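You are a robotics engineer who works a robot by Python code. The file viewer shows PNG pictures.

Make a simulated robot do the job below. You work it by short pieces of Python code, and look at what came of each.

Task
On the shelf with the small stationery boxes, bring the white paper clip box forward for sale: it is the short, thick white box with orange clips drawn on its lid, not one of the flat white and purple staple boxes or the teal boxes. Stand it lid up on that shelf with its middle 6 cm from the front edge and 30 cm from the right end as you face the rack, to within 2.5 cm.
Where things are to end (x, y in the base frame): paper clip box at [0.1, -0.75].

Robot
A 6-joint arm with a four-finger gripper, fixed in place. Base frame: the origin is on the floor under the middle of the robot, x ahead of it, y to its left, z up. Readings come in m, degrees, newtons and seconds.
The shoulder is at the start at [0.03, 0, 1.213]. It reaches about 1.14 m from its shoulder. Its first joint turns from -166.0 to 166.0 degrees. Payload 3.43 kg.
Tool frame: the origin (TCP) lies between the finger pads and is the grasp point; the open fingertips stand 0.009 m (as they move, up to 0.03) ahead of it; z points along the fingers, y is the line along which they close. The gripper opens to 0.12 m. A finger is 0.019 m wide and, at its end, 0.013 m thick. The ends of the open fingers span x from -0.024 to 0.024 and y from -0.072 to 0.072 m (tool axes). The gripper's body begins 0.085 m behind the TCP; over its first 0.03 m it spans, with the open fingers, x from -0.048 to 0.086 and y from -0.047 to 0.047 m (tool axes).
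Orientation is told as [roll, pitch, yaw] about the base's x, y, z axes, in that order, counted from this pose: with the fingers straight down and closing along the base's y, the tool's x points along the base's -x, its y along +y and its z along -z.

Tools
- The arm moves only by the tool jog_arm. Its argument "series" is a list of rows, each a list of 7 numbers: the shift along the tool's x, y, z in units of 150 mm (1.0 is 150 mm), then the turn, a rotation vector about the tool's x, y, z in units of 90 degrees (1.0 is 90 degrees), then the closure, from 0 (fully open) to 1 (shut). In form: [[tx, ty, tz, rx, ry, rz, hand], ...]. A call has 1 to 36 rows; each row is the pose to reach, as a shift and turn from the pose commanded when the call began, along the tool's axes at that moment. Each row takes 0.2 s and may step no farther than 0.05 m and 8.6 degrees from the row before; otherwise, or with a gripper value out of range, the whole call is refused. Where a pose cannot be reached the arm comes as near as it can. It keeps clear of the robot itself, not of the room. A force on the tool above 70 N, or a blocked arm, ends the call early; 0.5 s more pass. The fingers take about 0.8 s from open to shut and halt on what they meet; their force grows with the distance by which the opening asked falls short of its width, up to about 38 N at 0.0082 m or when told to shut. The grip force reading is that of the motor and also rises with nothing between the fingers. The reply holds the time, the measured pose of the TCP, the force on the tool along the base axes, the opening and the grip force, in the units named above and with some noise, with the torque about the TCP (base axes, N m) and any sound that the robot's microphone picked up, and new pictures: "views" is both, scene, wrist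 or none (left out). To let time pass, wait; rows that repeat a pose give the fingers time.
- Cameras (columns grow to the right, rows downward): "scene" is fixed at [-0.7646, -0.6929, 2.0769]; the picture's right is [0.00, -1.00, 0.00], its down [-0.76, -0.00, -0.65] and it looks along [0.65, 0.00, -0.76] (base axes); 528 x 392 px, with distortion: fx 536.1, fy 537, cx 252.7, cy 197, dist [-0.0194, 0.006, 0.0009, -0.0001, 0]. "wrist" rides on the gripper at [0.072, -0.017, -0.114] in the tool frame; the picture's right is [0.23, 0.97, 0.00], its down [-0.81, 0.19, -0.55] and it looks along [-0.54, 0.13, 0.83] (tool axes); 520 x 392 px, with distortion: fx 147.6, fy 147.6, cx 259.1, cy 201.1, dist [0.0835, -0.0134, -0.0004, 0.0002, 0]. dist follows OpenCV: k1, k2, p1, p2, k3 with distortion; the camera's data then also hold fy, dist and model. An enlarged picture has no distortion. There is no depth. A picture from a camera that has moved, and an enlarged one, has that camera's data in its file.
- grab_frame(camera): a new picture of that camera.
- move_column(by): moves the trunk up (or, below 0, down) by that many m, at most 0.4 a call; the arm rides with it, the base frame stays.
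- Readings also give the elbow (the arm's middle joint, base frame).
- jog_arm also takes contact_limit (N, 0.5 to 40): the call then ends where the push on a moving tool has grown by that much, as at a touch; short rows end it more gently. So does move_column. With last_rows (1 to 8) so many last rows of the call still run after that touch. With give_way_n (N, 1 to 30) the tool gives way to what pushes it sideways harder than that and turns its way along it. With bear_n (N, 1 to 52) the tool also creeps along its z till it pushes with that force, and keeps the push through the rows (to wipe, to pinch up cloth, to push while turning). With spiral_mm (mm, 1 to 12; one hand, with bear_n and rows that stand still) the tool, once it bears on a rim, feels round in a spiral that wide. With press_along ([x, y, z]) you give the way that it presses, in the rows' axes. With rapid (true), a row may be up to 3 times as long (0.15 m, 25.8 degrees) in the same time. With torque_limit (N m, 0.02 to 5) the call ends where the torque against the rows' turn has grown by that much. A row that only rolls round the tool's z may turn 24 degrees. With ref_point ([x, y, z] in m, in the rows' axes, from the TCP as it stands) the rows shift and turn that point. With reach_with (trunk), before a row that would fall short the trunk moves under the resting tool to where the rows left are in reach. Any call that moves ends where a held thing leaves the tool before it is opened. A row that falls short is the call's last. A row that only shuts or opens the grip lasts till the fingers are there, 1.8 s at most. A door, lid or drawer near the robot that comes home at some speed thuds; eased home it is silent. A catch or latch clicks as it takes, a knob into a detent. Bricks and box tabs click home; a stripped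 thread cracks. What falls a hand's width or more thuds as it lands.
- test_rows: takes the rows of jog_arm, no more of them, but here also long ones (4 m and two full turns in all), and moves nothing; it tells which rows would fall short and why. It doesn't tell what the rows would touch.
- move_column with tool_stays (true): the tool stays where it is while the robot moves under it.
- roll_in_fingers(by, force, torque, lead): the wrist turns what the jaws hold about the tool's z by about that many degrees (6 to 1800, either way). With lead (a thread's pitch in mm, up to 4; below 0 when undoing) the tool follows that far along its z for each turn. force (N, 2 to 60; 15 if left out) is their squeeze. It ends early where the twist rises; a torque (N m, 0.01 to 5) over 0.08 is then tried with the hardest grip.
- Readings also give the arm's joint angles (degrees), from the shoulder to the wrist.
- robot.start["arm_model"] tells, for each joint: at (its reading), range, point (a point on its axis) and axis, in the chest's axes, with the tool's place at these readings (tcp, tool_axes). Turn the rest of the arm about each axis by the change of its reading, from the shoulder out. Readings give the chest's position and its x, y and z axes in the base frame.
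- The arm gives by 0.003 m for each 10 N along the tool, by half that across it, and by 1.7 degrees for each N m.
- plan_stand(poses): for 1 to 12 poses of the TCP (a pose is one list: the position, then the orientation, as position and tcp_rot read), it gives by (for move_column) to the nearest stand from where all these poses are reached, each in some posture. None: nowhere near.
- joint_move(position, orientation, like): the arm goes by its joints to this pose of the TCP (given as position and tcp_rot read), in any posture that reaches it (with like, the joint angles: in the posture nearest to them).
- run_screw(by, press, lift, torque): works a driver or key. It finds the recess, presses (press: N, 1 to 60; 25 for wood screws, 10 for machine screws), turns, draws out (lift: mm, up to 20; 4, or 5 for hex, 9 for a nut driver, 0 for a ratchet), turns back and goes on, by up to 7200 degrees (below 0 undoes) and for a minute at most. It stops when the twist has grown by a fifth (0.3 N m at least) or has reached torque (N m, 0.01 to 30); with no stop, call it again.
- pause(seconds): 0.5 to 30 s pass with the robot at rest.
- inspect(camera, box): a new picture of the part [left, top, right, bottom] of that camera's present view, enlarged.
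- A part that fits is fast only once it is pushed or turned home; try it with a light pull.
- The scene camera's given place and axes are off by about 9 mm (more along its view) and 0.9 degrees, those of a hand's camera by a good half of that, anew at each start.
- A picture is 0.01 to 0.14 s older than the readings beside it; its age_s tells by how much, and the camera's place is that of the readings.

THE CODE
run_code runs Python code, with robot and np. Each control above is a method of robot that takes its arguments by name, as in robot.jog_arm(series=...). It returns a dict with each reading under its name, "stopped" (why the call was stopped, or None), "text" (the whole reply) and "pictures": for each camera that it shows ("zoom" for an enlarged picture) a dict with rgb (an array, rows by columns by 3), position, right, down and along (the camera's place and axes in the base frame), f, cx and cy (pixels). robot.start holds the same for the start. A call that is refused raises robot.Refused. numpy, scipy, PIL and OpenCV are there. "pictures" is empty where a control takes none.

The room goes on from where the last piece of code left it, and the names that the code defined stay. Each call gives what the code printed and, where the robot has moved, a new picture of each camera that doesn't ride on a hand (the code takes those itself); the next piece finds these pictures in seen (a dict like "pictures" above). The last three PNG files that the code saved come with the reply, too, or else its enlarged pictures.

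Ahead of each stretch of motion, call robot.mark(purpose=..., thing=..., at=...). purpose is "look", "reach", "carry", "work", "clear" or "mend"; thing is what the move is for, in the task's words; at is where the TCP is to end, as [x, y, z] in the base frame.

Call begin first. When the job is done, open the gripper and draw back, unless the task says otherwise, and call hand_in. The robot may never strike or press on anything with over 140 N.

Request:
begin()

```text
The code runs in /workdir/runs/start0.
t: 0.0
position: [-0.1699, -0.3421, 1.1779]
tcp_rot: [0.0, 0.0, 0.0]
contact_force: [0.6, -0.1, 0.3]
wrist_torque: [0.02, 0.0, 0.0]
grip_width: 0.1194
finger_force: 0.1
joint angles: [120.2, -3.8, 0.0, 122.7, 0.0, 90.0, -120.2]
elbow: [0.0464, 0.0234, 1.6303]
trunk travel left (down, up): [-0.2, 0.34]
chest position: [0.0002, -0.0004, 1.2133]
chest axes: [[1.0, 0.0002, 0.0003], [-0.0002, 1.0, 0.0005], [-0.0003, -0.0005, 1.0]]
at 0 s; pictures: scene
```

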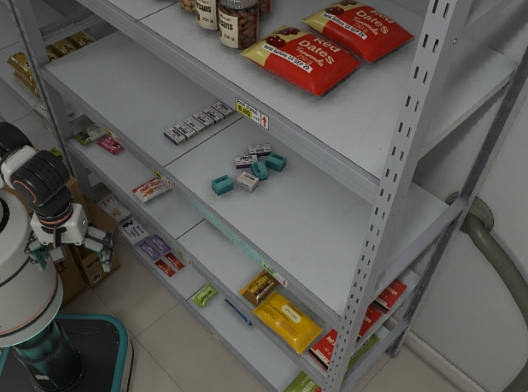

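```python
print(robot.start.keys())
for k,v in robot.start.items():
    if k!='pictures': print(k, v)
print({k:{a:(b if a!='rgb' else b.shape) for a,b in v.items()} for k,v in robot.start['pictures'].items()})
r=robot.inspect(camera='scene', box=[200,130,300,205])
print(r['text'])
z1=r['pictures']['zoom']
print({a:(b if a!='rgb' else b.shape) for a,b in z1.items()})
r=robot.inspect(camera='scene', box=[130,60,400,260])
r=robot.grab_frame(camera='wrist')
w0=r['pictures']['wrist']
from PIL import Image
Image.fromarray(w0['rgb']).resize((1040,784)).save('w0.png')
Image.fromarray(z1['rgb']).save('z1.png')
Image.fromarray(robot.start['pictures']['scene']['rgb']).resize((1584,1176),Image.LANCZOS).save('s0.png')
```

```text
dict_keys(['stopped', 'text', 't', 'position', 'tcp_rot', 'contact_force', 'wrist_torque', 'grip_width', 'finger_force', 'joint angles', 'elbow', 'trunk travel left (down, up)', 'chest position', 'chest axes', 'pictures', 'arm_model'])
stopped None
text t: 0.0
position: [-0.1699, -0.3421, 1.1779]
tcp_rot: [0.0, 0.0, 0.0]
contact_force: [0.6, -0.1, 0.3]
wrist_torque: [0.02, 0.0, 0.0]
grip_width: 0.1194
finger_force: 0.1
joint angles: [120.2, -3.8, 0.0, 122.7, 0.0, 90.0, -120.2]
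elbow: [0.0464, 0.0234, 1.6303]
trunk travel left (down, up): [-0.2, 0.34]
chest position: [0.0002, -0.0004, 1.2133]
chest axes: [[1.0, 0.0002, 0.0003], [-0.0002, 1.0, 0.0005], [-0.0003, -0.0005, 1.0]]
t 0.0
position [-0.1699, -0.3421, 1.1779]
tcp_rot [0.0, 0.0, 0.0]
contact_force [0.6, -0.1, 0.3]
wrist_torque [0.02, 0.0, 0.0]
grip_width 0.1194
finger_force 0.1
joint angles [120.2, -3.8, 0.0, 122.7, 0.0, 90.0, -120.2]
elbow [0.0464, 0.0234, 1.6303]
trunk travel left (down, up) [-0.2, 0.34]
chest position [0.0002, -0.0004, 1.2133]
chest axes [[1.0, 0.0002, 0.0003], [-0.0002, 1.0, 0.0005], [-0.0003, -0.0005, 1.0]]
arm_model {'at': [120.24, -3.81, 0.0, 122.69, 0.0, 90.0, -120.25], 'range': [[-164.0, 164.0], [-52.0, 84.0], [0.0, 0.0], [28.0, 167.0], [-164.0, 164.0], [-115.0, 115.0], [-172.0, 172.0]], 'point': [[0.0303, 0.0005, -0.1743], [0.0304, 0.0006, 0.0007], [0.0346, 0.0078, 0.1252], [0.0444, 0.0247, 0.4158], [-0.1184, -0.2546, 0.2086], [-0.1688, -0.341, 0.2087], [-0.1688, -0.341, 0.1437]], 'axis': [[-0.0003, -0.0005, -1.0], [0.0, 0.0, 0.0], [0.0, 0.0, 0.0], [0.0, 0.0, 0.0], [-0.5036, -0.8639, 0.0006], [0.8639, -0.5036, -0.0001], [-0.0004, -0.0005, -1.0]], 'slides': [False, False, False, False, False, False, False], 'tcp': [-0.1689, -0.3411, -0.0343], 'tool_axes': [[-1.0, -0.0001, 0.0004], [-0.0001, 1.0, -0.0005], [-0.0004, -0.0005, -1.0]]}
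{'scene': {'position': array([-0.7646, -0.6929,  2.0769]), 'right': array([ 0.0046, -1.    ,  0.    ]), 'down': array([-0.76  , -0.0035, -0.6499]), 'along': array([ 0.6499,  0.003 , -0.76  ]), 'f': 536.1, 'cx': 252.7, 'cy': 197.0, 'fy': 537.0, 'dist': array([-0.0194,  0.006 ,  0.0009, -0.0001,  0.    ]), 'model': 'radial', 'age_s': 0.042, 'rgb': (392, 528, 3)}, 'wrist': {'position': array([-0.2428, -0.3597,  1.2927]), 'right': array([-2.296e-01,  9.733e-01, -2.000e-04]), 'down': array([0.8118, 0.1916, 0.5515]), 'along': array([ 0.5368,  0.1265, -0.8342]), 'f': 147.6, 'cx': 259.1, 'cy': 201.1, 'fy': 147.6, 'dist': array([ 0.0835, -0.0134, -0.0004,  0.0002,  0.    ]), 'model': 'radial', 'age_s': 0.032, 'rgb': (392, 520, 3)}}
5.25 times; it has an f, cx and cy of its own
{'position': array([-0.7646, -0.6929,  2.0769]), 'right': array([ 0.0046, -1.    ,  0.    ]), 'down': array([-0.76  , -0.0035, -0.6499]), 'along': array([ 0.6499,  0.003 , -0.76  ]), 'f': 2812.4, 'cx': 278.1, 'cy': 350.9, 'age_s': 0.042, 'rgb': (393, 528, 3)}
at 0 s; pictures: w0.png, z1.png, s0.png
```

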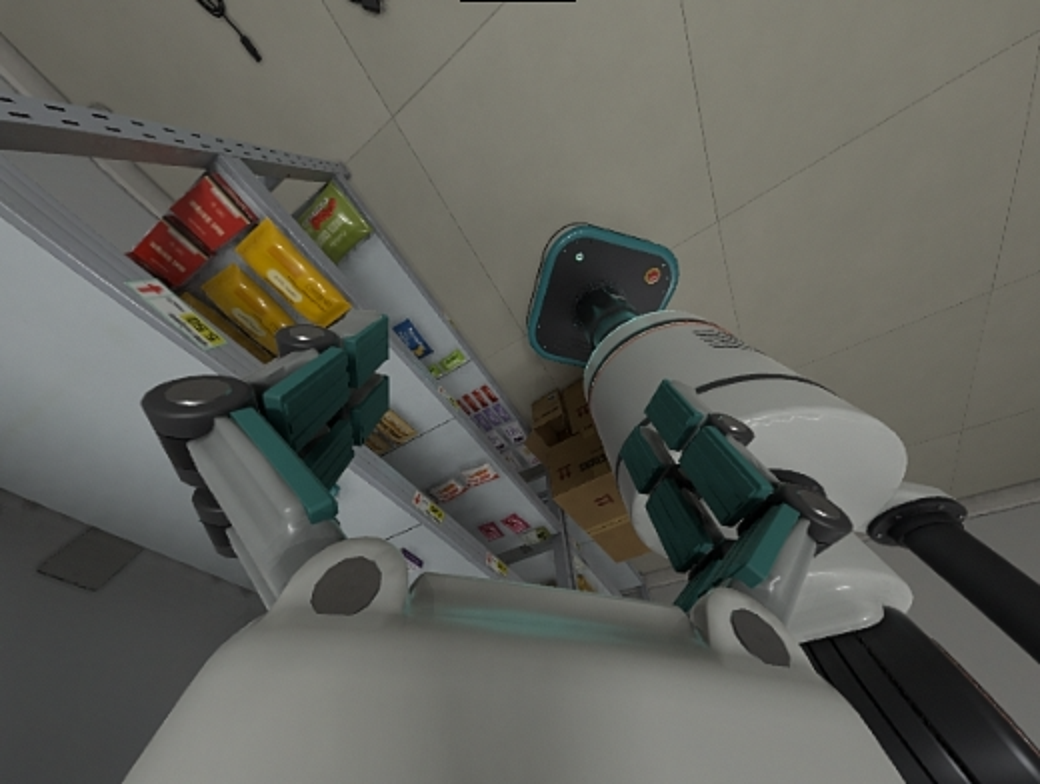

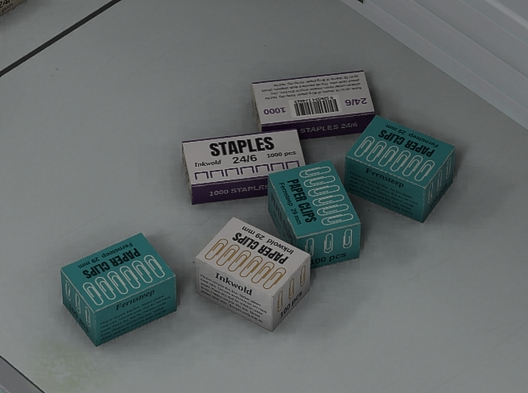

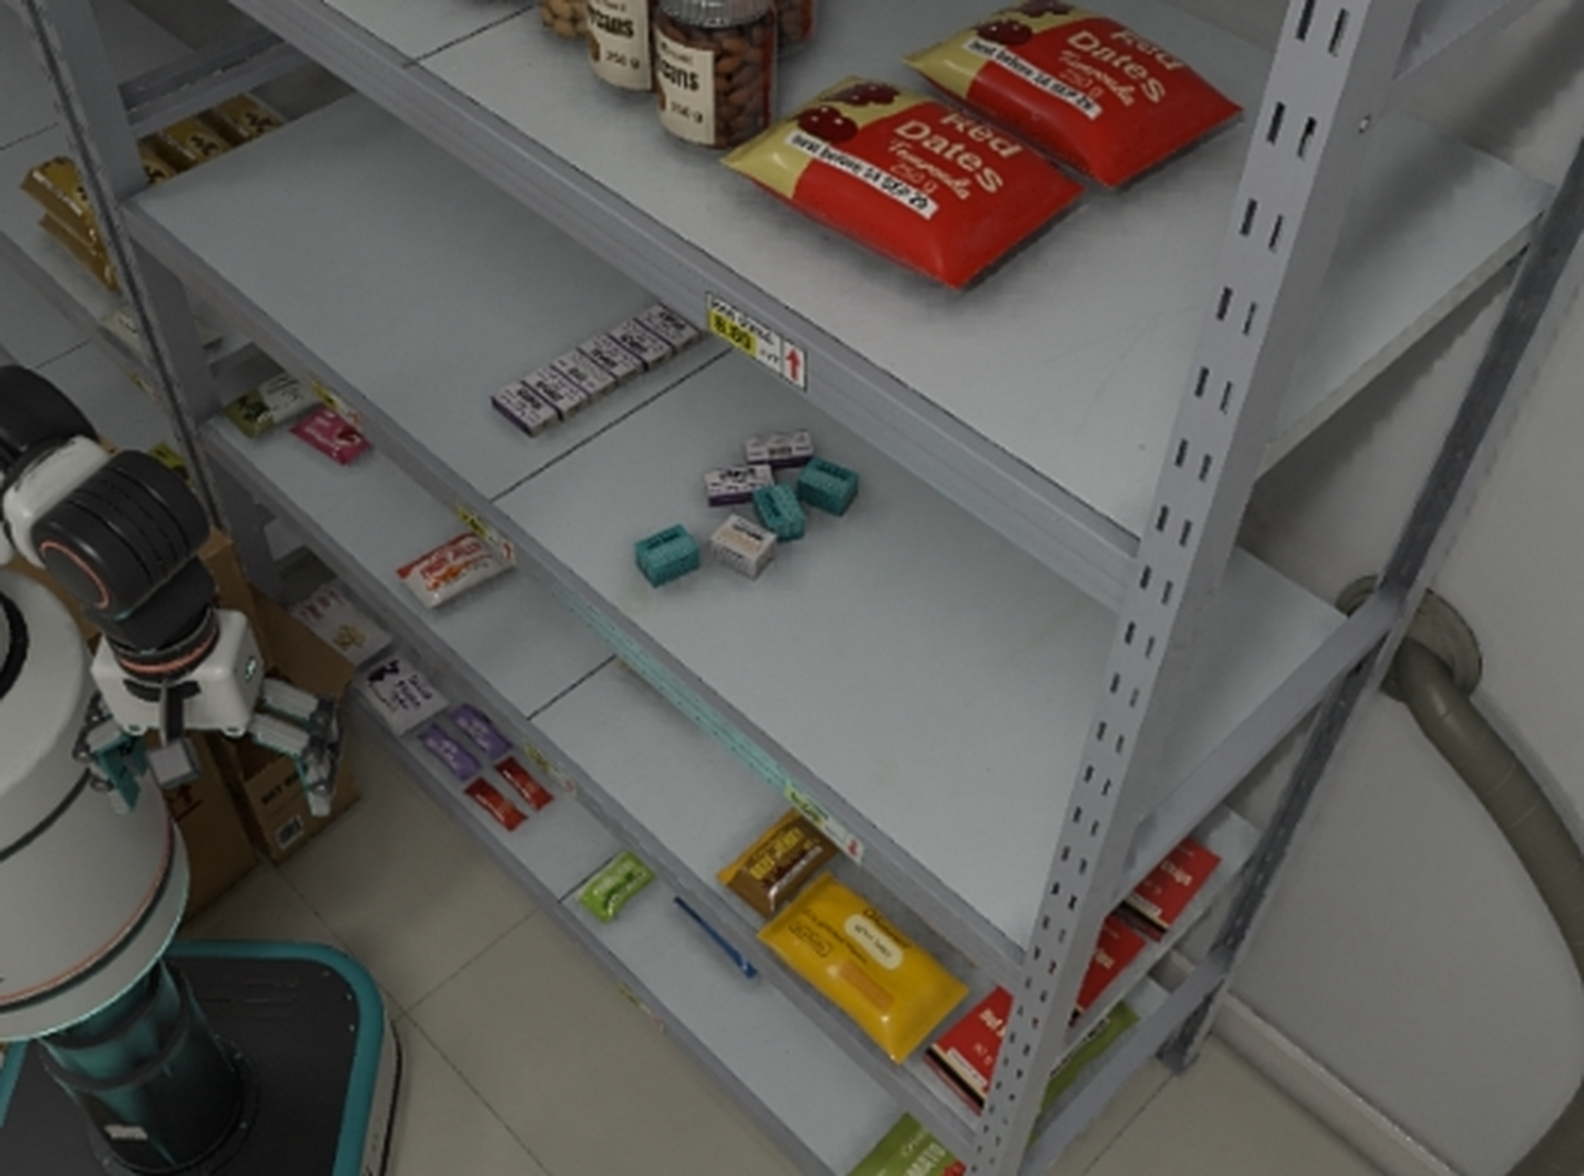

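```python
import cv2
from scipy.spatial.transform import Rotation as Rot
def ray(p,u,v):
    if 'dist' in p and p.get('dist') is not None:
        K=np.array([[p['f'],0,p['cx']],[0,p.get('fy',p['f']),p['cy']],[0,0,1]])
        x,y=cv2.undistortPointsIter(np.array([[[u,v]]],float),K,np.array(p['dist']),None,None,(3,100,1e-9))[0,0]
    else:
        x=(u-p['cx'])/p['f']; y=(v-p['cy'])/p['f']
    d=x*np.array(p['right'])+y*np.array(p['down'])+np.array(p['along'])
    return np.array(p['position']),d/np.linalg.norm(d)
def onz(p,u,v,z):
    o,d=ray(p,u,v); return o+d*(z-o[2])/d[2]
def proj(p,P):
    q=np.array(P,float)-p['position']; c=np.array([q@p['right'],q@p['down'],q@p['along']])
    x,y=c[0]/c[2],c[1]/c[2]
    if 'dist' in p:
        k1,k2,p1,p2,k3=p['dist']; r2=x*x+y*y; f=1+k1*r2+k2*r2*r2+k3*r2**3
        x,y=x*f+2*p1*x*y+p2*(r2+2*x*x), y*f+p1*(r2+2*y*y)+2*p2*x*y
    return np.array([p['cx']+p['f']*x,p['cy']+p.get('fy',p['f'])*y])
def tri(rs):
    A=np.zeros((3,3));b=np.zeros(3)
    for o,d in rs:
        M=np.eye(3)-np.outer(d,d);A+=M;b+=M@o
    P=np.linalg.solve(A,b)
    return P,[np.linalg.norm((np.eye(3)-np.outer(d,d))@(P-o)) for o,d in rs]
def zoom(cam,box,name,s=2):
    z=robot.inspect(camera=cam,box=box)['pictures']['zoom']
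    im=Image.fromarray(z['rgb']); im.resize((im.width*s,im.height*s),Image.LANCZOS).save(name)
    return z
s0=robot.start['pictures']['scene']
za=zoom('scene',[235,240,365,338],'za.png')
zb=zoom('wrist',[40,70,200,190],'zb.png')
zc=zoom('wrist',[160,190,290,290],'zc.png')
```

```text
at 0 s; pictures: za.png, zb.png, zc.png
```

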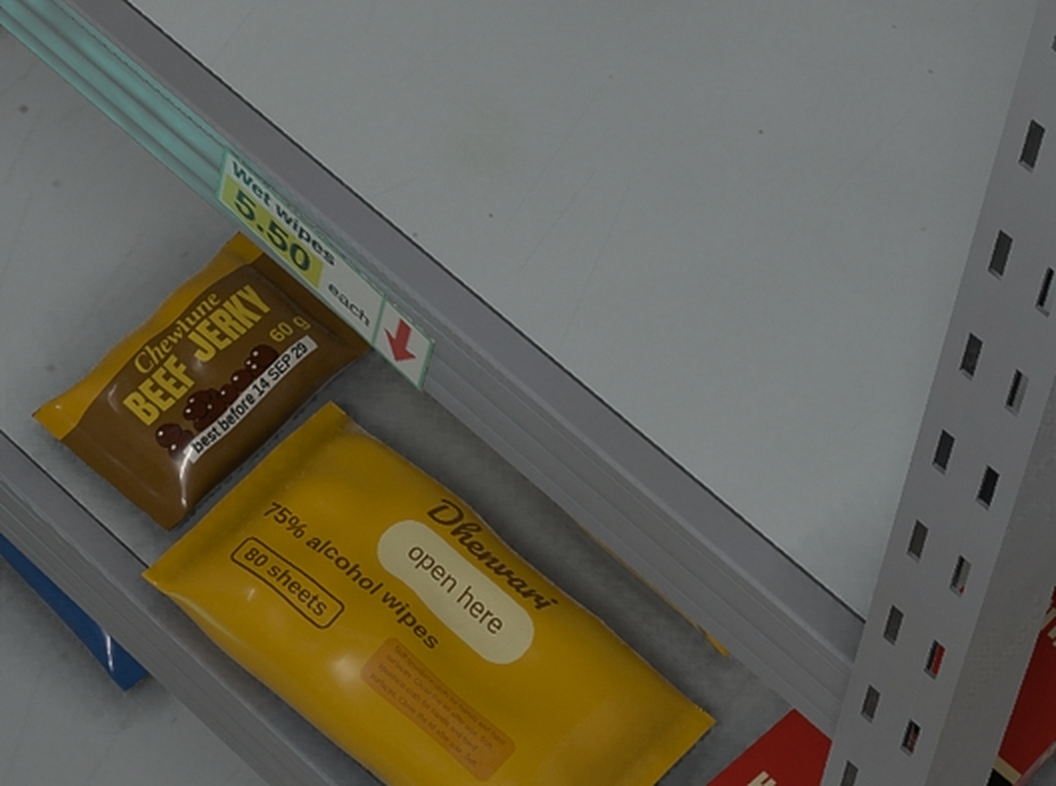

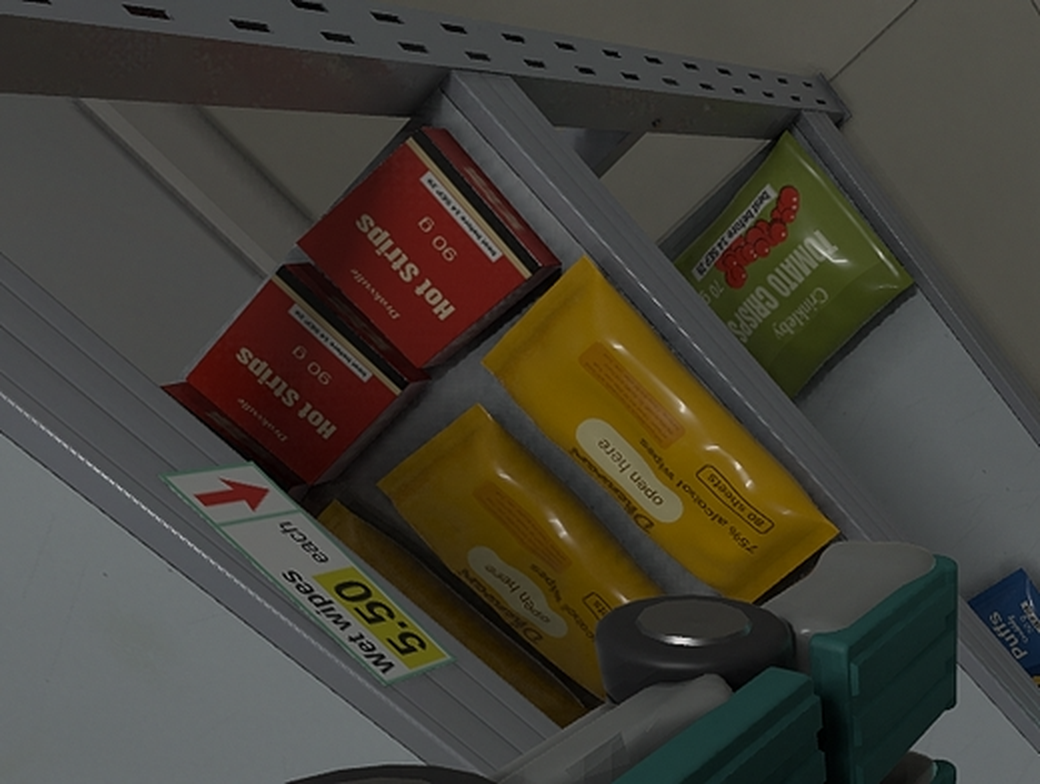

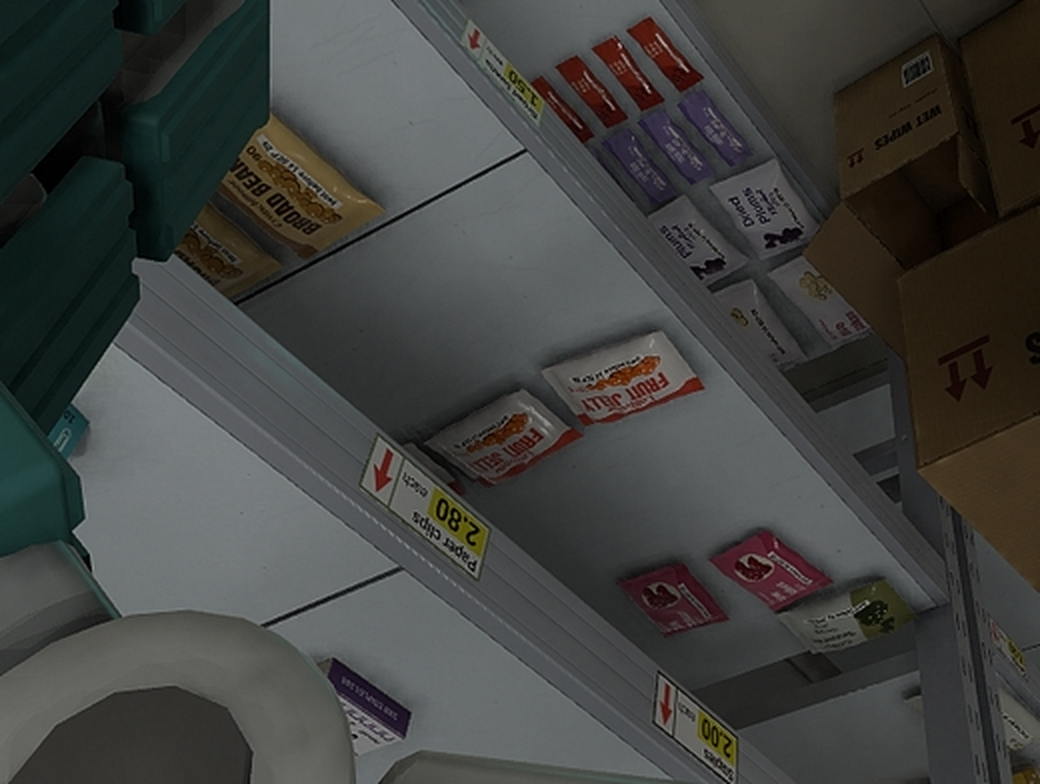

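```python
zd=zoom('scene',[130,125,240,207],'zd.png')
def T(z1,a,z2,b,s=2):
    return tri([ray(z1,a[0]/s,a[1]/s),ray(z2,b[0]/s,b[1]/s)])
print('wet label TL',T(za,(226,148),zb,(386,685)))
print('wet label TR',T(za,(434,341),zb,(160,477)))
print('wet label BR',T(za,(421,390),zb,(251,461)))
print('wet label BL',T(za,(217,195),zb,(457,660)))
print('wipes corner',T(za,(143,575),zb,(838,530)))
print('wipes corner',T(za,(716,720),zb,(483,361)))
ze=zoom('scene',[330,130,528,278],'ze.png')
zf=zoom('scene',[0,0,198,148],'zf.png')
```

```text
wet label TL (array([ 0.01634648, -0.71458394,  0.91621832]), [np.float64(0.0016458903593231603), np.float64(0.0016458903593229255)])
wet label TR (array([-0.04888337, -0.77968594,  0.90609502]), [np.float64(0.0012032661844103751), np.float64(0.0012032661844104322)])
wet label BR (array([-0.04777407, -0.77711564,  0.87409372]), [np.float64(0.0014262875888975915), np.float64(0.0014262875888975712)])
wet label BL (array([ 0.01910557, -0.71202397,  0.88393053]), [np.float64(0.002019860449326646), np.float64(0.0020198604493266038)])
wipes corner (array([ 0.04265998, -0.68709663,  0.5858397 ]), [np.float64(0.0008615664734043628), np.float64(0.0008615664734044026)])
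wipes corner (array([-0.01364474, -0.904146  ,  0.57856676]), [np.float64(0.0010634738137614984), np.float64(0.0010634738137615262)])
at 0 s; pictures: zd.png, ze.png, zf.png
```

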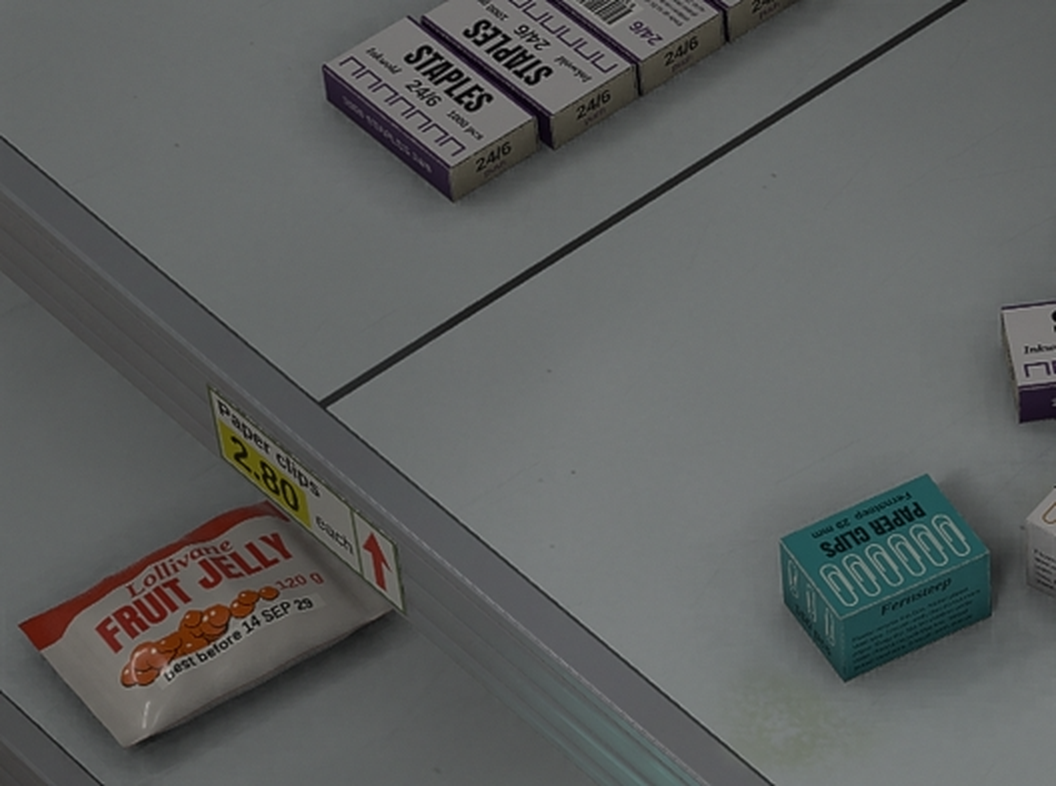

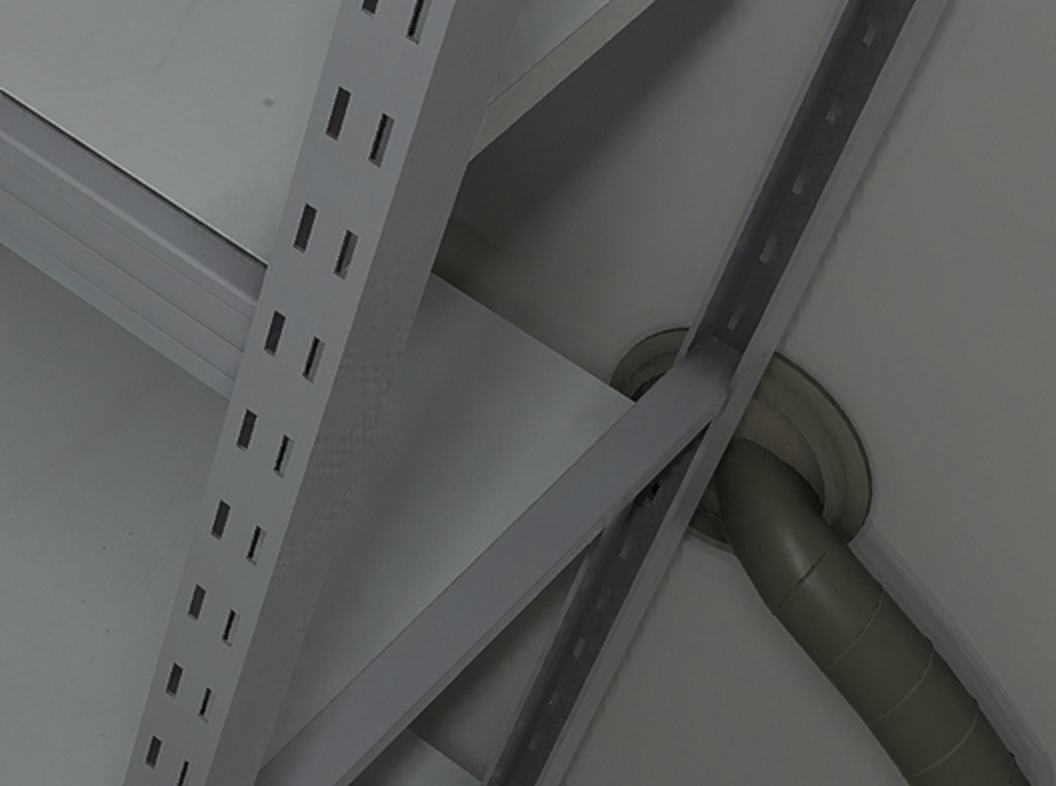

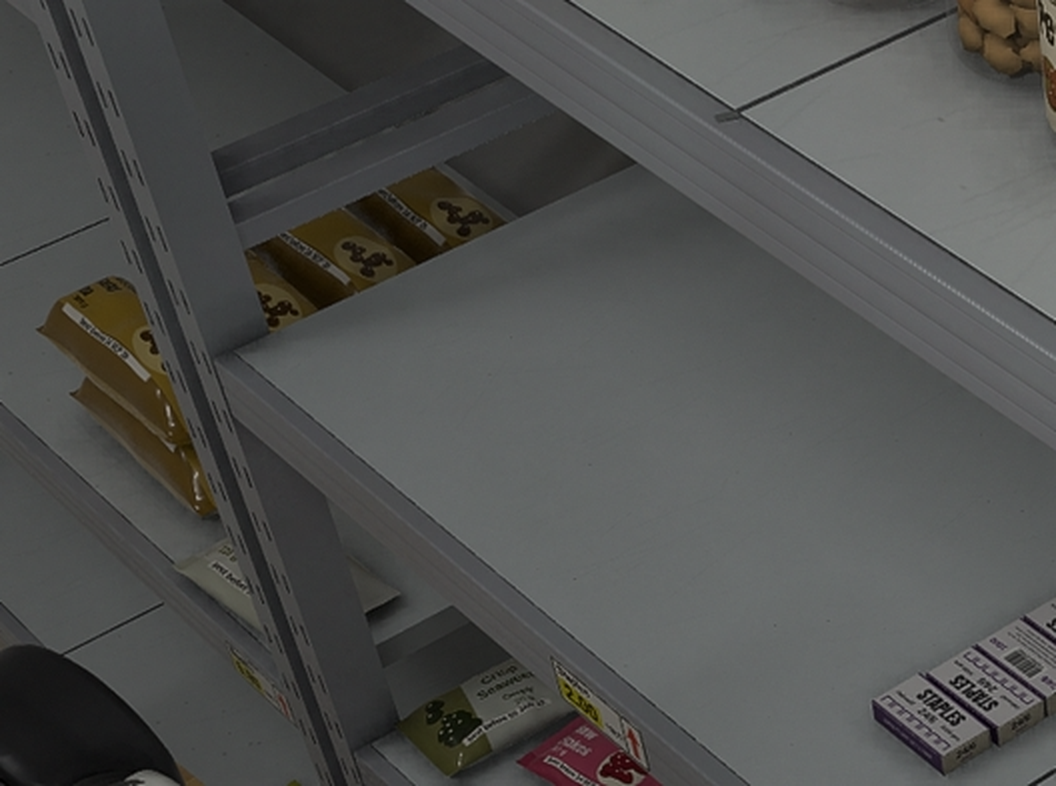

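```python
for n,a,b in [('clip TL',(208,384),(478,580)),('TR',(394,545),(360,485)),('BR',(405,614),(377,433)),('BL',(218,452),(490,528)),('seam',(323,405),(401,569)),('staple box corner top',(322,65),(408,740))]:
    print(n,T(zd,a,zc,b))
print('staples label TL',T(zf,(552,657),zc,(735,784)), 'TR',T(zf,(641,732),zc,(652,719)),'BR',T(zf,(649,774),zc,(659,670)))
for z in (0.91,0.92,0.93,0.94):
    print(z)
    print(' dark line', onz(zf,235/2,351/2,z), onz(zd,323/2,405/2,z), onz(za,130/2,0,z), onz(za,864/2,622/2,z))
    print(' seam', onz(zd,323/2,405/2,z), onz(zd,962/2,0,z))
    print(' left edge', onz(zf,235/2,351/2,z), onz(zf,636/2,165/2,z))
    print(' back edge', onz(ze,432/2,273/2,z), onz(ze,635/2,401/2,z))
```

```text
clip TL (array([ 0.35955439, -0.38464318,  0.90467   ]), [np.float64(0.004291792291455636), np.float64(0.004291792291455511)])
TR (array([ 0.28821241, -0.45016928,  0.90825774]), [np.float64(0.0034756384019581695), np.float64(0.0034756384019581916)])
BR (array([ 0.2860524 , -0.45039069,  0.87794176]), [np.float64(0.003959252677245085), np.float64(0.003959252677245059)])
BL (array([ 0.35727319, -0.38427127,  0.87451199]), [np.float64(0.005205425008763435), np.float64(0.005205425008763559)])
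seam (array([ 0.33881499, -0.42423786,  0.91749424]), [np.float64(0.0035385970861365), np.float64(0.003538597086136272)])
staple box corner top (array([ 0.48297303, -0.40899637,  0.92900242]), [np.float64(0.00287657211780486), np.float64(0.002876572117804736)])
staples label TL (array([ 0.56155171, -0.19786167,  0.89223102]), [np.float64(0.004631903357528816), np.float64(0.004631903357528765)]) TR (array([ 0.4878464 , -0.26631837,  0.89704079]), [np.float64(0.004564585947383481), np.float64(0.004564585947383437)]) BR (array([ 0.48067133, -0.26634126,  0.86909726]), [np.float64(0.00376580625100783), np.float64(0.0037658062510078603)])
0.91
 dark line [0.85657344 0.07642452 0.91      ] [ 0.34962422 -0.4196685   0.91      ] [ 0.0816652  -0.68304248  0.91      ] [-0.14676609 -0.90460886  0.91      ]
 seam [ 0.34962422 -0.4196685   0.91      ] [ 0.53960656 -0.61434385  0.91      ]
 left edge [0.85657344 0.07642452 0.91      ] [ 1.08722802 -0.16127853  0.91      ]
 back edge [ 0.29617544 -1.15501875  0.91      ] [ 0.20433944 -1.24607298  0.91      ]
0.92
 dark line [0.84268045 0.06983163 0.92      ] [ 0.34007564 -0.42201002  0.92      ] [ 0.07441295 -0.68312696  0.92      ] [-0.15206075 -0.90279458  0.92      ]
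 seam [ 0.34007564 -0.42201002  0.92      ] [ 0.52842988 -0.61501706  0.92      ]
 left edge [0.84268045 0.06983163 0.92      ] [ 1.07135838 -0.16583438  0.92      ]
 back edge [ 0.28708489 -1.15105852  0.92      ] [ 0.19603591 -1.24133245  0.92      ]
0.93
 dark line [0.82878746 0.06323873 0.93      ] [ 0.33052705 -0.42435154  0.93      ] [ 0.0671607  -0.68321143  0.93      ] [-0.15735541 -0.9009803   0.93      ]
 seam [ 0.33052705 -0.42435154  0.93      ] [ 0.5172532  -0.61569026  0.93      ]
 left edge [0.82878746 0.06323873 0.93      ] [ 1.05548874 -0.17039022  0.93      ]
 back edge [ 0.27799435 -1.1470983   0.93      ] [ 0.18773237 -1.23659191  0.93      ]
0.94
 dark line [0.81489446 0.05664584 0.94      ] [ 0.32097847 -0.42669305  0.94      ] [ 0.05990845 -0.68329591  0.94      ] [-0.16265007 -0.89916601  0.94      ]
 seam [ 0.32097847 -0.42669305  0.94      ] [ 0.50607652 -0.61636346  0.94      ]
 left edge [0.81489446 0.05664584 0.94      ] [ 1.0396191  -0.17494607  0.94      ]
 back edge [ 0.26890381 -1.14313807  0.94      ] [ 0.17942884 -1.23185138  0.94      ]
at 0 s; pictures: none, as the robot has not moved
```

```python
zg=zoom('scene',[205,140,293,206],'zg.png',2)
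a=np.radians(44.4); es=np.array([np.cos(a),np.sin(a),0]); en=np.array([np.sin(a),-np.cos(a),0])
def sn(P): return np.array([P@es,P@en,P[2]])
n0=np.array([0.34,-0.422,0.92])@en
print('n0',n0)
def onn(p,u,v,n):
    o,d=ray(p,u,v); return o+d*(n-o@en)/(d@en)
print('upper dark line',sn(onn(zf,737/2,112/2,n0)),sn(onn(ze,0,89/2,n0)),sn(onn(ze,266/2,265/2,n0)))
for dn in (0.015,0.02,0.025):
  print('lower beam top front',dn,sn(onn(zd,0,185/2,n0-dn)), 'bottom',sn(onn(zd,0,247/2,n0-dn)))
  print('upper beam bottom',sn(onn(ze,0,245/2,n0-dn)),sn(onn(ze,230/2,398/2,n0-dn)),sn(onn(zf,636/2,165/2,n0-dn)))
print('target',sn(np.array([0.1,-0.75,0.92])))
```

```text
n0 0.5393930065795873
upper dark line [-0.05755293  0.53939301  1.40927097] [-0.63207441  0.53939301  1.40884197] [-0.74322419  0.53939301  1.40831752]
lower beam top front 0.015 [0.09681663 0.52439301 0.92180721] bottom [0.10728485 0.52439301 0.88639658]
upper beam bottom [-0.65213865  0.52439301  1.35834473] [-0.75056608  0.52439301  1.36085331] [0.01333381 0.52439301 1.3579011 ]
lower beam top front 0.02 [0.0868228  0.51939301 0.932042  ] bottom [0.09719826 0.51939301 0.89694513]
upper beam bottom [-0.65549631  0.51939301  1.36471154] [-0.75305162  0.51939301  1.3671979 ] [0.00407968 0.51939301 1.36427184]
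lower beam top front 0.025 [0.07682896 0.51439301 0.94227678] bottom [0.08711167 0.51439301 0.90749367]
upper beam bottom [-0.65885397  0.51439301  1.37107836] [-0.75553715  0.51439301  1.37354248] [-0.00517444  0.51439301  1.37064258]
target [-0.45330024  0.60582084  0.92      ]
at 0 s; pictures: zg.png
```

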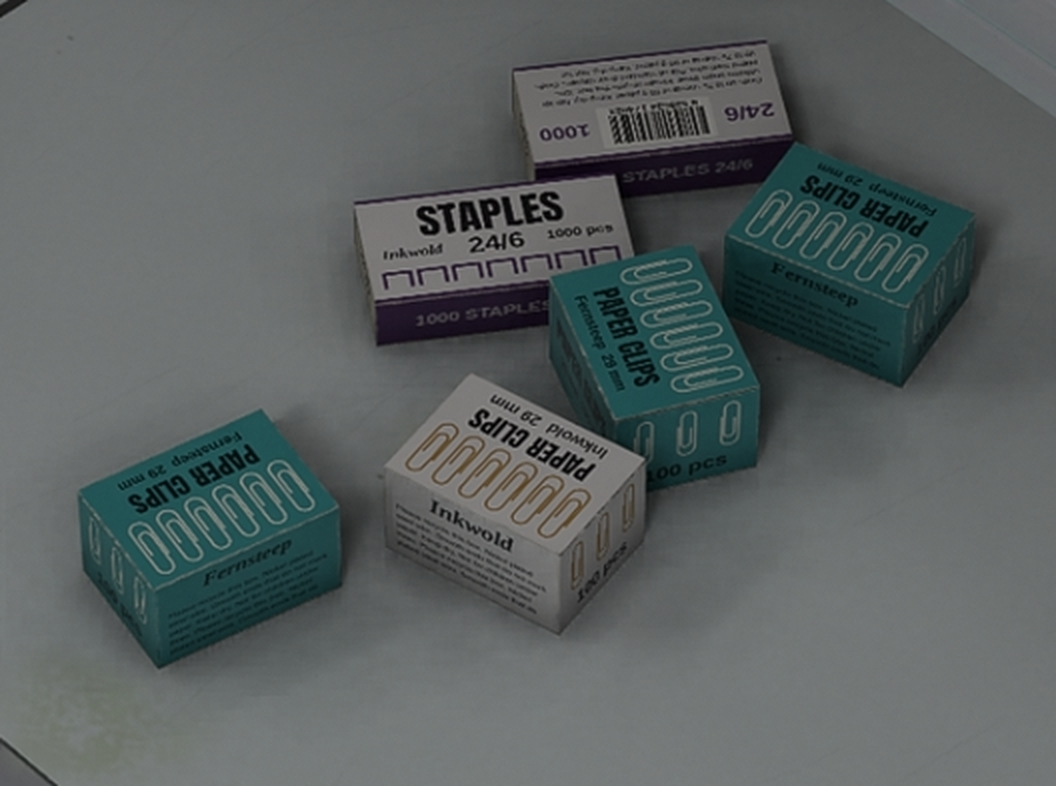

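```python
Z0=0.92
def height(p,bot,top,s=2,z0=None):
    B=onz(p,bot[0]/s,bot[1]/s,z0 or Z0)
    P,e=tri([ray(p,top[0]/s,top[1]/s),(B,np.array([0,0,1.]))]); return P[2]-B[2]
print('h',height(zg,(560,634),(559,550)),height(zg,(386,549),(384,468)),height(zg,(161,668),(158,587)),height(zg,(378,346),(375,303)))
boxes={'white':([(471,373),(647,458),(559,550),(384,468)],0.03),
'tealA':([(261,408),(340,505),(158,587),(78,490)],0.03),
'tealB':([(693,244),(759,388),(614,421),(549,277)],0.03),
'tealC':([(797,141),(975,213),(904,307),(724,234)],0.03),
'st1':([(354,201),(617,174),(637,275),(375,303)],0.016),
'st2':([(512,68),(768,40),(793,136),(535,165)],0.016)}
B={}
for k,(c,h) in boxes.items():
    P=np.array([onz(zg,u/2,v/2,Z0+h) for u,v in c]);B[k]=P
    print(k,P.mean(0).round(4),sn(P.mean(0)).round(4),[round(np.linalg.norm(P[i]-P[i-1]),4) for i in range(4)],[round(np.degrees(np.arctan2(*(P[i]-P[i-1])[[1,0]])),1) for i in range(4)])
def plotmap(extra=[],name='map.png',c=(0.2,-0.65),sc=2000):
    im=np.full((900,900,3),255,np.uint8)
    f=lambda P:(int(450-(P[1]-c[1])*sc),int(450-(P[0]-c[0])*sc))
    for k,P in B.items():
        cv2.polylines(im,[np.array([f(p) for p in P])],True,(0,0,0),1); cv2.putText(im,k,f(P.mean(0)),0,0.4,(255,0,0))
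    cv2.line(im,f(es*-0.75+en*(n0-0.015)),f(es*0.6+en*(n0-0.015)),(0,0,255),1)
    cv2.circle(im,f([0.1,-0.75]),50,(0,150,0),1)
    for P in extra: cv2.polylines(im,[np.array([f(p) for p in P])],True,(255,0,255),1)
    Image.fromarray(im).save(name)
plotmap()
zh=zoom('scene',[0,130,160,290],'zh.png',2)
```

```text
h 0.030254616994875305 0.02907679425018661 0.02915394577803654 0.015448126401226614
white [ 0.2671 -0.6745  0.95  ] [-0.2811  0.6688  0.95  ] [np.float64(0.0372), np.float64(0.0507), np.float64(0.0362), np.float64(0.0493)] [np.float64(-33.1), np.float64(-123.1), np.float64(144.8), np.float64(58.2)]
tealA [ 0.2554 -0.602   0.95  ] [-0.2387  0.6088  0.95  ] [np.float64(0.0503), np.float64(0.0371), np.float64(0.0495), np.float64(0.0369)] [np.float64(-57.8), np.float64(-147.6), np.float64(121.9), np.float64(33.7)]
tealB [ 0.3101 -0.7077  0.95  ] [-0.2736  0.7226  0.95  ] [np.float64(0.0372), np.float64(0.0509), np.float64(0.0367), np.float64(0.0506)] [np.float64(-72.1), np.float64(-162.2), np.float64(107.5), np.float64(18.4)]
tealC [ 0.3473 -0.7563  0.95  ] [-0.281   0.7834  0.95  ] [np.float64(0.0375), np.float64(0.0503), np.float64(0.0372), np.float64(0.0502)] [np.float64(-29.7), np.float64(-119.9), np.float64(150.2), np.float64(60.5)]
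st1 [ 0.3556 -0.6687  0.936 ] [-0.2138  0.7266  0.936 ] [np.float64(0.036), np.float64(0.0667), np.float64(0.0357), np.float64(0.0656)] [np.float64(9.8), np.float64(-81.5), np.float64(-172.0), np.float64(98.7)]
st2 [ 0.4042 -0.7079  0.936 ] [-0.2065  0.7885  0.936 ] [np.float64(0.0356), np.float64(0.0665), np.float64(0.0354), np.float64(0.0661)] [np.float64(10.0), np.float64(-80.8), np.float64(-170.6), np.float64(99.3)]
at 0 s; pictures: map.png, zh.png
```

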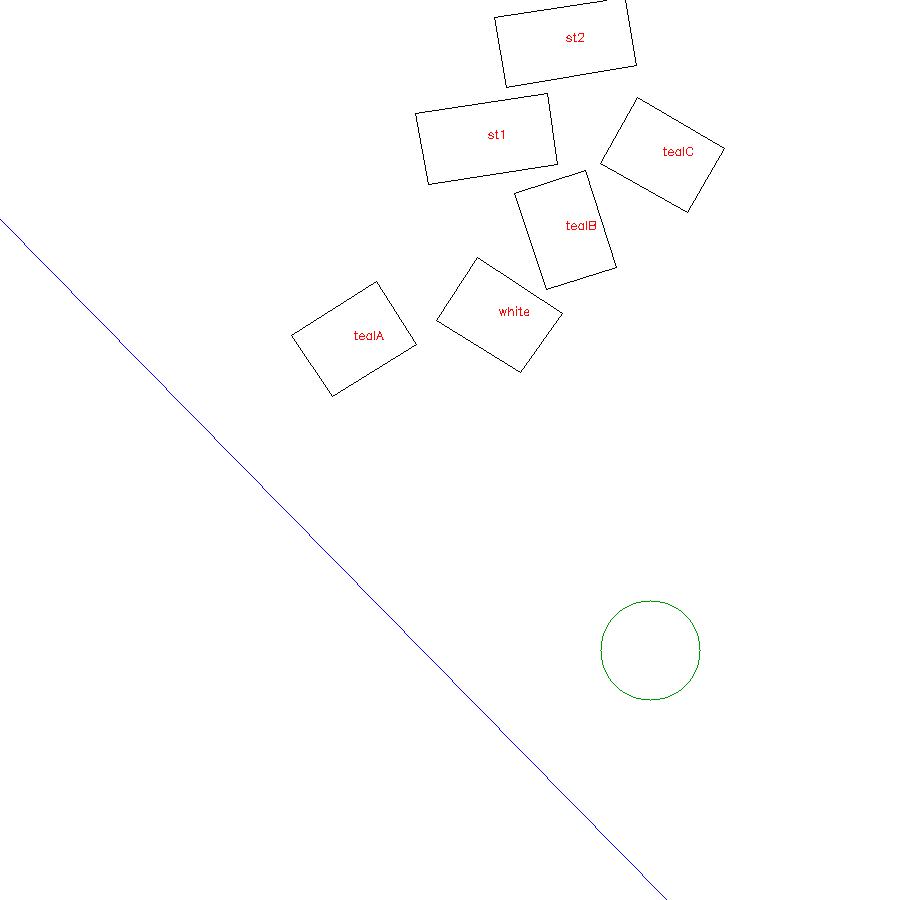

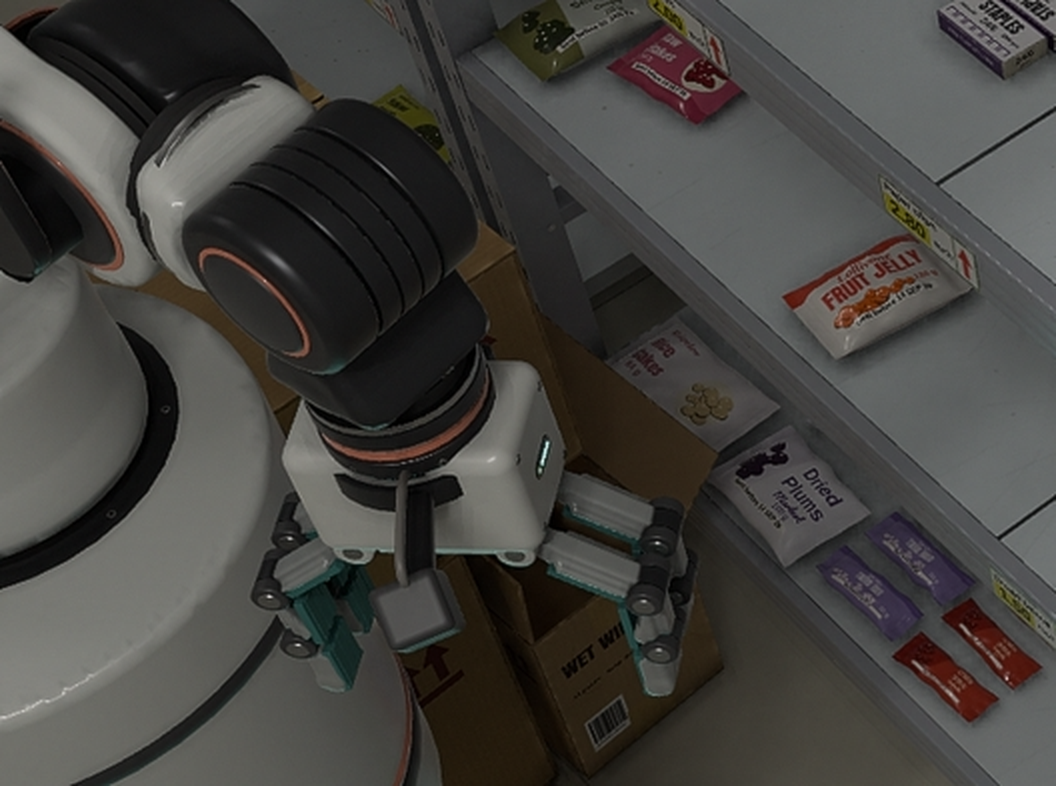

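```python
from scipy.spatial.transform import Slerp
from scipy.interpolate import CubicSpline, PchipInterpolator
R0=np.diag([-1.,1,-1])
def Rm(rpy): return Rot.from_euler('xyz',rpy,degrees=True).as_matrix()@R0
cmd={'p':np.array([-0.17,-0.342,1.178]),'R':Rm([0,0,0]),'g':0.0}
def to_rows(poses):
    rows=[]
    for p,R,g in poses:
        d=cmd['R'].T@(p-cmd['p'])/0.15
        rv=Rot.from_matrix(cmd['R'].T@R).as_rotvec(degrees=True)/90
        rows.append([float(x) for x in (*d,*rv,g)])
    return rows
def bez(ctrl,R1,g1,N,rot_end=1.0,g_span=(0,1)):
    C=np.array([cmd['p']]+[np.array(c,float) for c in ctrl]); from math import comb
    m=len(C)-1; tt=np.linspace(0,1,400)
    P=sum(comb(m,i)*(tt**i*(1-tt)**(m-i))[:,None]*C[i] for i in range(m+1))
    L=np.r_[0,np.cumsum(np.linalg.norm(np.diff(P,axis=0),axis=1))]
    sl=Slerp([0,1],Rot.from_matrix([cmd['R'],R1])); out=[]
    for k in range(1,N+1):
        x=k/N; e=0.35*x+0.65*(3*x*x-2*x**3)
        p=np.array([np.interp(e*L[-1],L,P[:,j]) for j in range(3)])
        f=np.clip((x-g_span[0])/(g_span[1]-g_span[0]),0,1)
        out.append((p,sl(min(1,e/rot_end)).as_matrix(),cmd['g']+(g1-cmd['g'])*f))
    return out
def go(poses,**kw):
    r=robot.jog_arm(series=to_rows(poses),**kw)
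    if r['stopped'] is None: cmd['p'],cmd['R'],cmd['g']=poses[-1]
    print(r['text']); return r
def W(s,n,z): return es*s+en*n+np.array([0,0,z])
def armpts(p,R,zs=1.213):
    w=p-R[:,2]*0.243; sh=np.array([0.03,0,zs]); d=w-sh; d[2]=0; e=d/np.linalg.norm(d)
    j5=w-0.1*e; r=(j5-sh)@e; h=j5[2]-zs; D=np.hypot(r,h)
    al=np.arctan2(h,r)+np.arccos((0.417**2+D*D-0.384**2)/(2*0.417*D))
    el=sh+0.417*(np.cos(al)*e+np.array([0,0,np.sin(al)]))
    return el,j5,w
def beamclear(p,R):
    el,j5,w=armpts(p,R); best=9
    for a_,b_ in ((el,j5),(j5,w)):
        for t in np.linspace(0,1,30):
            q=sn(a_+(b_-a_)*t); best=min(best,np.hypot(max(0,0.52-q[1]),max(0,1.358-q[2])))
    return best
Rg=Rm([0,-16,-32.5])
P1=W(-0.297,0.555,1.035)
poses=bez([W(-0.33,0.30,1.10),W(-0.31,0.45,1.06),P1],Rg,0.42,17,rot_end=0.9,g_span=(0.3,0.9))
for p,R,g in poses: print(sn(p).round(3),round(g,2),round(beamclear(p,R),3))
print(robot.test_rows(series=to_rows(poses))['text'])
for p in (W(-0.281,0.655,1.0),W(-0.281,0.665,0.96),W(-0.453,0.6,0.98)): print(beamclear(p,Rg),[sn(q).round(3) for q in armpts(p,Rg)])
# overlay model on the scene picture
im=cv2.resize(s0['rgb'],None,fx=3,fy=3,interpolation=cv2.INTER_CUBIC)
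for q in list(armpts(cmd['p'],cmd['R']))+[cmd['p']]:
    u=proj(s0,q); d=(q-s0['position'])@s0['along']
    cv2.circle(im,tuple(int(x) for x in (u+0.5)*3),int(0.06*536*3/d),(255,255,0),1); cv2.circle(im,tuple(int(x) for x in (u+0.5)*3),3,(255,0,0),-1)
Image.fromarray(im[200:1000,:700]).save('ov.png')
```

```text
[-0.359  0.137  1.173] 0.0 0.385
[-0.356  0.153  1.166] 0.0 0.372
[-0.352  0.173  1.157] 0.0 0.355
[-0.348  0.198  1.147] 0.0 0.334
[-0.344  0.225  1.136] 0.0 0.311
[-0.339  0.255  1.125] 0.04 0.287
[-0.334  0.287  1.113] 0.08 0.26
[-0.329  0.32   1.102] 0.12 0.233
[-0.324  0.353  1.091] 0.16 0.207
[-0.319  0.387  1.08 ] 0.2 0.182
[-0.315  0.419  1.071] 0.24 0.159
[-0.311  0.45   1.062] 0.28 0.139
[-0.307  0.479  1.054] 0.33 0.122
[-0.303  0.504  1.048] 0.37 0.111
[-0.301  0.526  1.042] 0.41 0.102
[-0.298  0.543  1.038] 0.42 0.096
[-0.297  0.555  1.035] 0.42 0.094
every row is in reach
0.0923972334918009 [array([-0.119,  0.273,  1.514]), array([-0.247,  0.502,  1.234]), array([-0.296,  0.59 ,  1.234])]
0.1037288556917894 [array([-0.129,  0.296,  1.488]), array([-0.248,  0.512,  1.194]), array([-0.296,  0.6  ,  1.194])]
0.13485469891217172 [array([-0.204,  0.257,  1.473]), array([-0.399,  0.462,  1.214]), array([-0.468,  0.535,  1.214])]
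at 0 s; pictures: scene, ov.png
```

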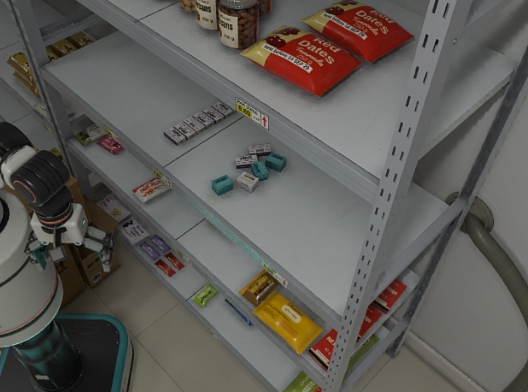

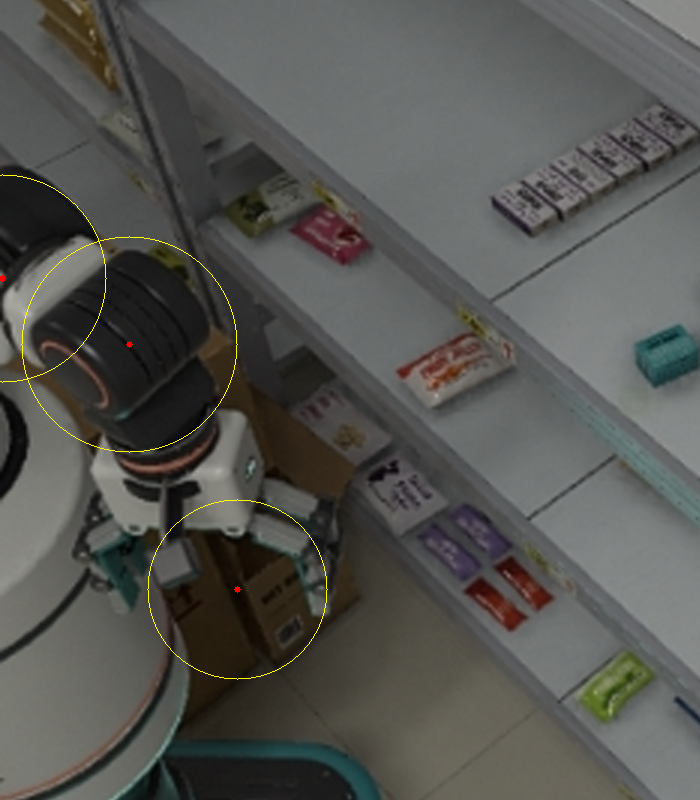

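```python
Rg=Rm([0,-17,-32.5])
P1=W(-0.305,0.535,1.025)
poses=bez([W(-0.34,0.30,1.09),W(-0.32,0.44,1.045),P1],Rg,0.42,15,rot_end=0.9,g_span=(0.3,0.9))
print(min(beamclear(p,R) for p,R,g in poses))
robot.mark(purpose='reach',thing='white paper clip box',at=[0.267,-0.675,0.96])
r=go(poses,views='wrist')
w1=robot.grab_frame(camera='wrist')['pictures']['wrist']
Image.fromarray(w1['rgb']).resize((1040,784),Image.LANCZOS).save('w1.png')
u=proj(w1,B['white'].mean(0));print(u)
y1=zoom('wrist',[int(u[0]-60),int(u[1]-40),int(u[0]+60),int(u[1]+50)],'y1.png')
x1=zoom('scene',[0,0,330,245],'x1.png')
```

```text
0.11428617687244354
t: 4.0
position: [0.1574, -0.5956, 1.0268]
tcp_rot: [0.2, -17.0, -32.5]
contact_force: [0.5, 0.9, 0.2]
wrist_torque: [0.0, 0.0, 0.0]
grip_width: 0.0691
finger_force: 0.2
joint angles: [83.2, 32.6, 0.0, 142.4, 13.4, 79.3, -52.0]
elbow: [0.0575, -0.2214, 1.5651]
joints allow a turn about the tool's z of: [220.0, -120.0]
trunk travel left (down, up): [-0.2, 0.34]
chest position: [0.0006, -0.0027, 1.2121]
chest axes: [[1.0, 0.0, -0.0007], [0.0, 1.0, 0.002], [0.0007, -0.002, 1.0]]
[241.71653604 212.42697593]
at 4 s; pictures: scene, w1.png, y1.png, x1.png
```

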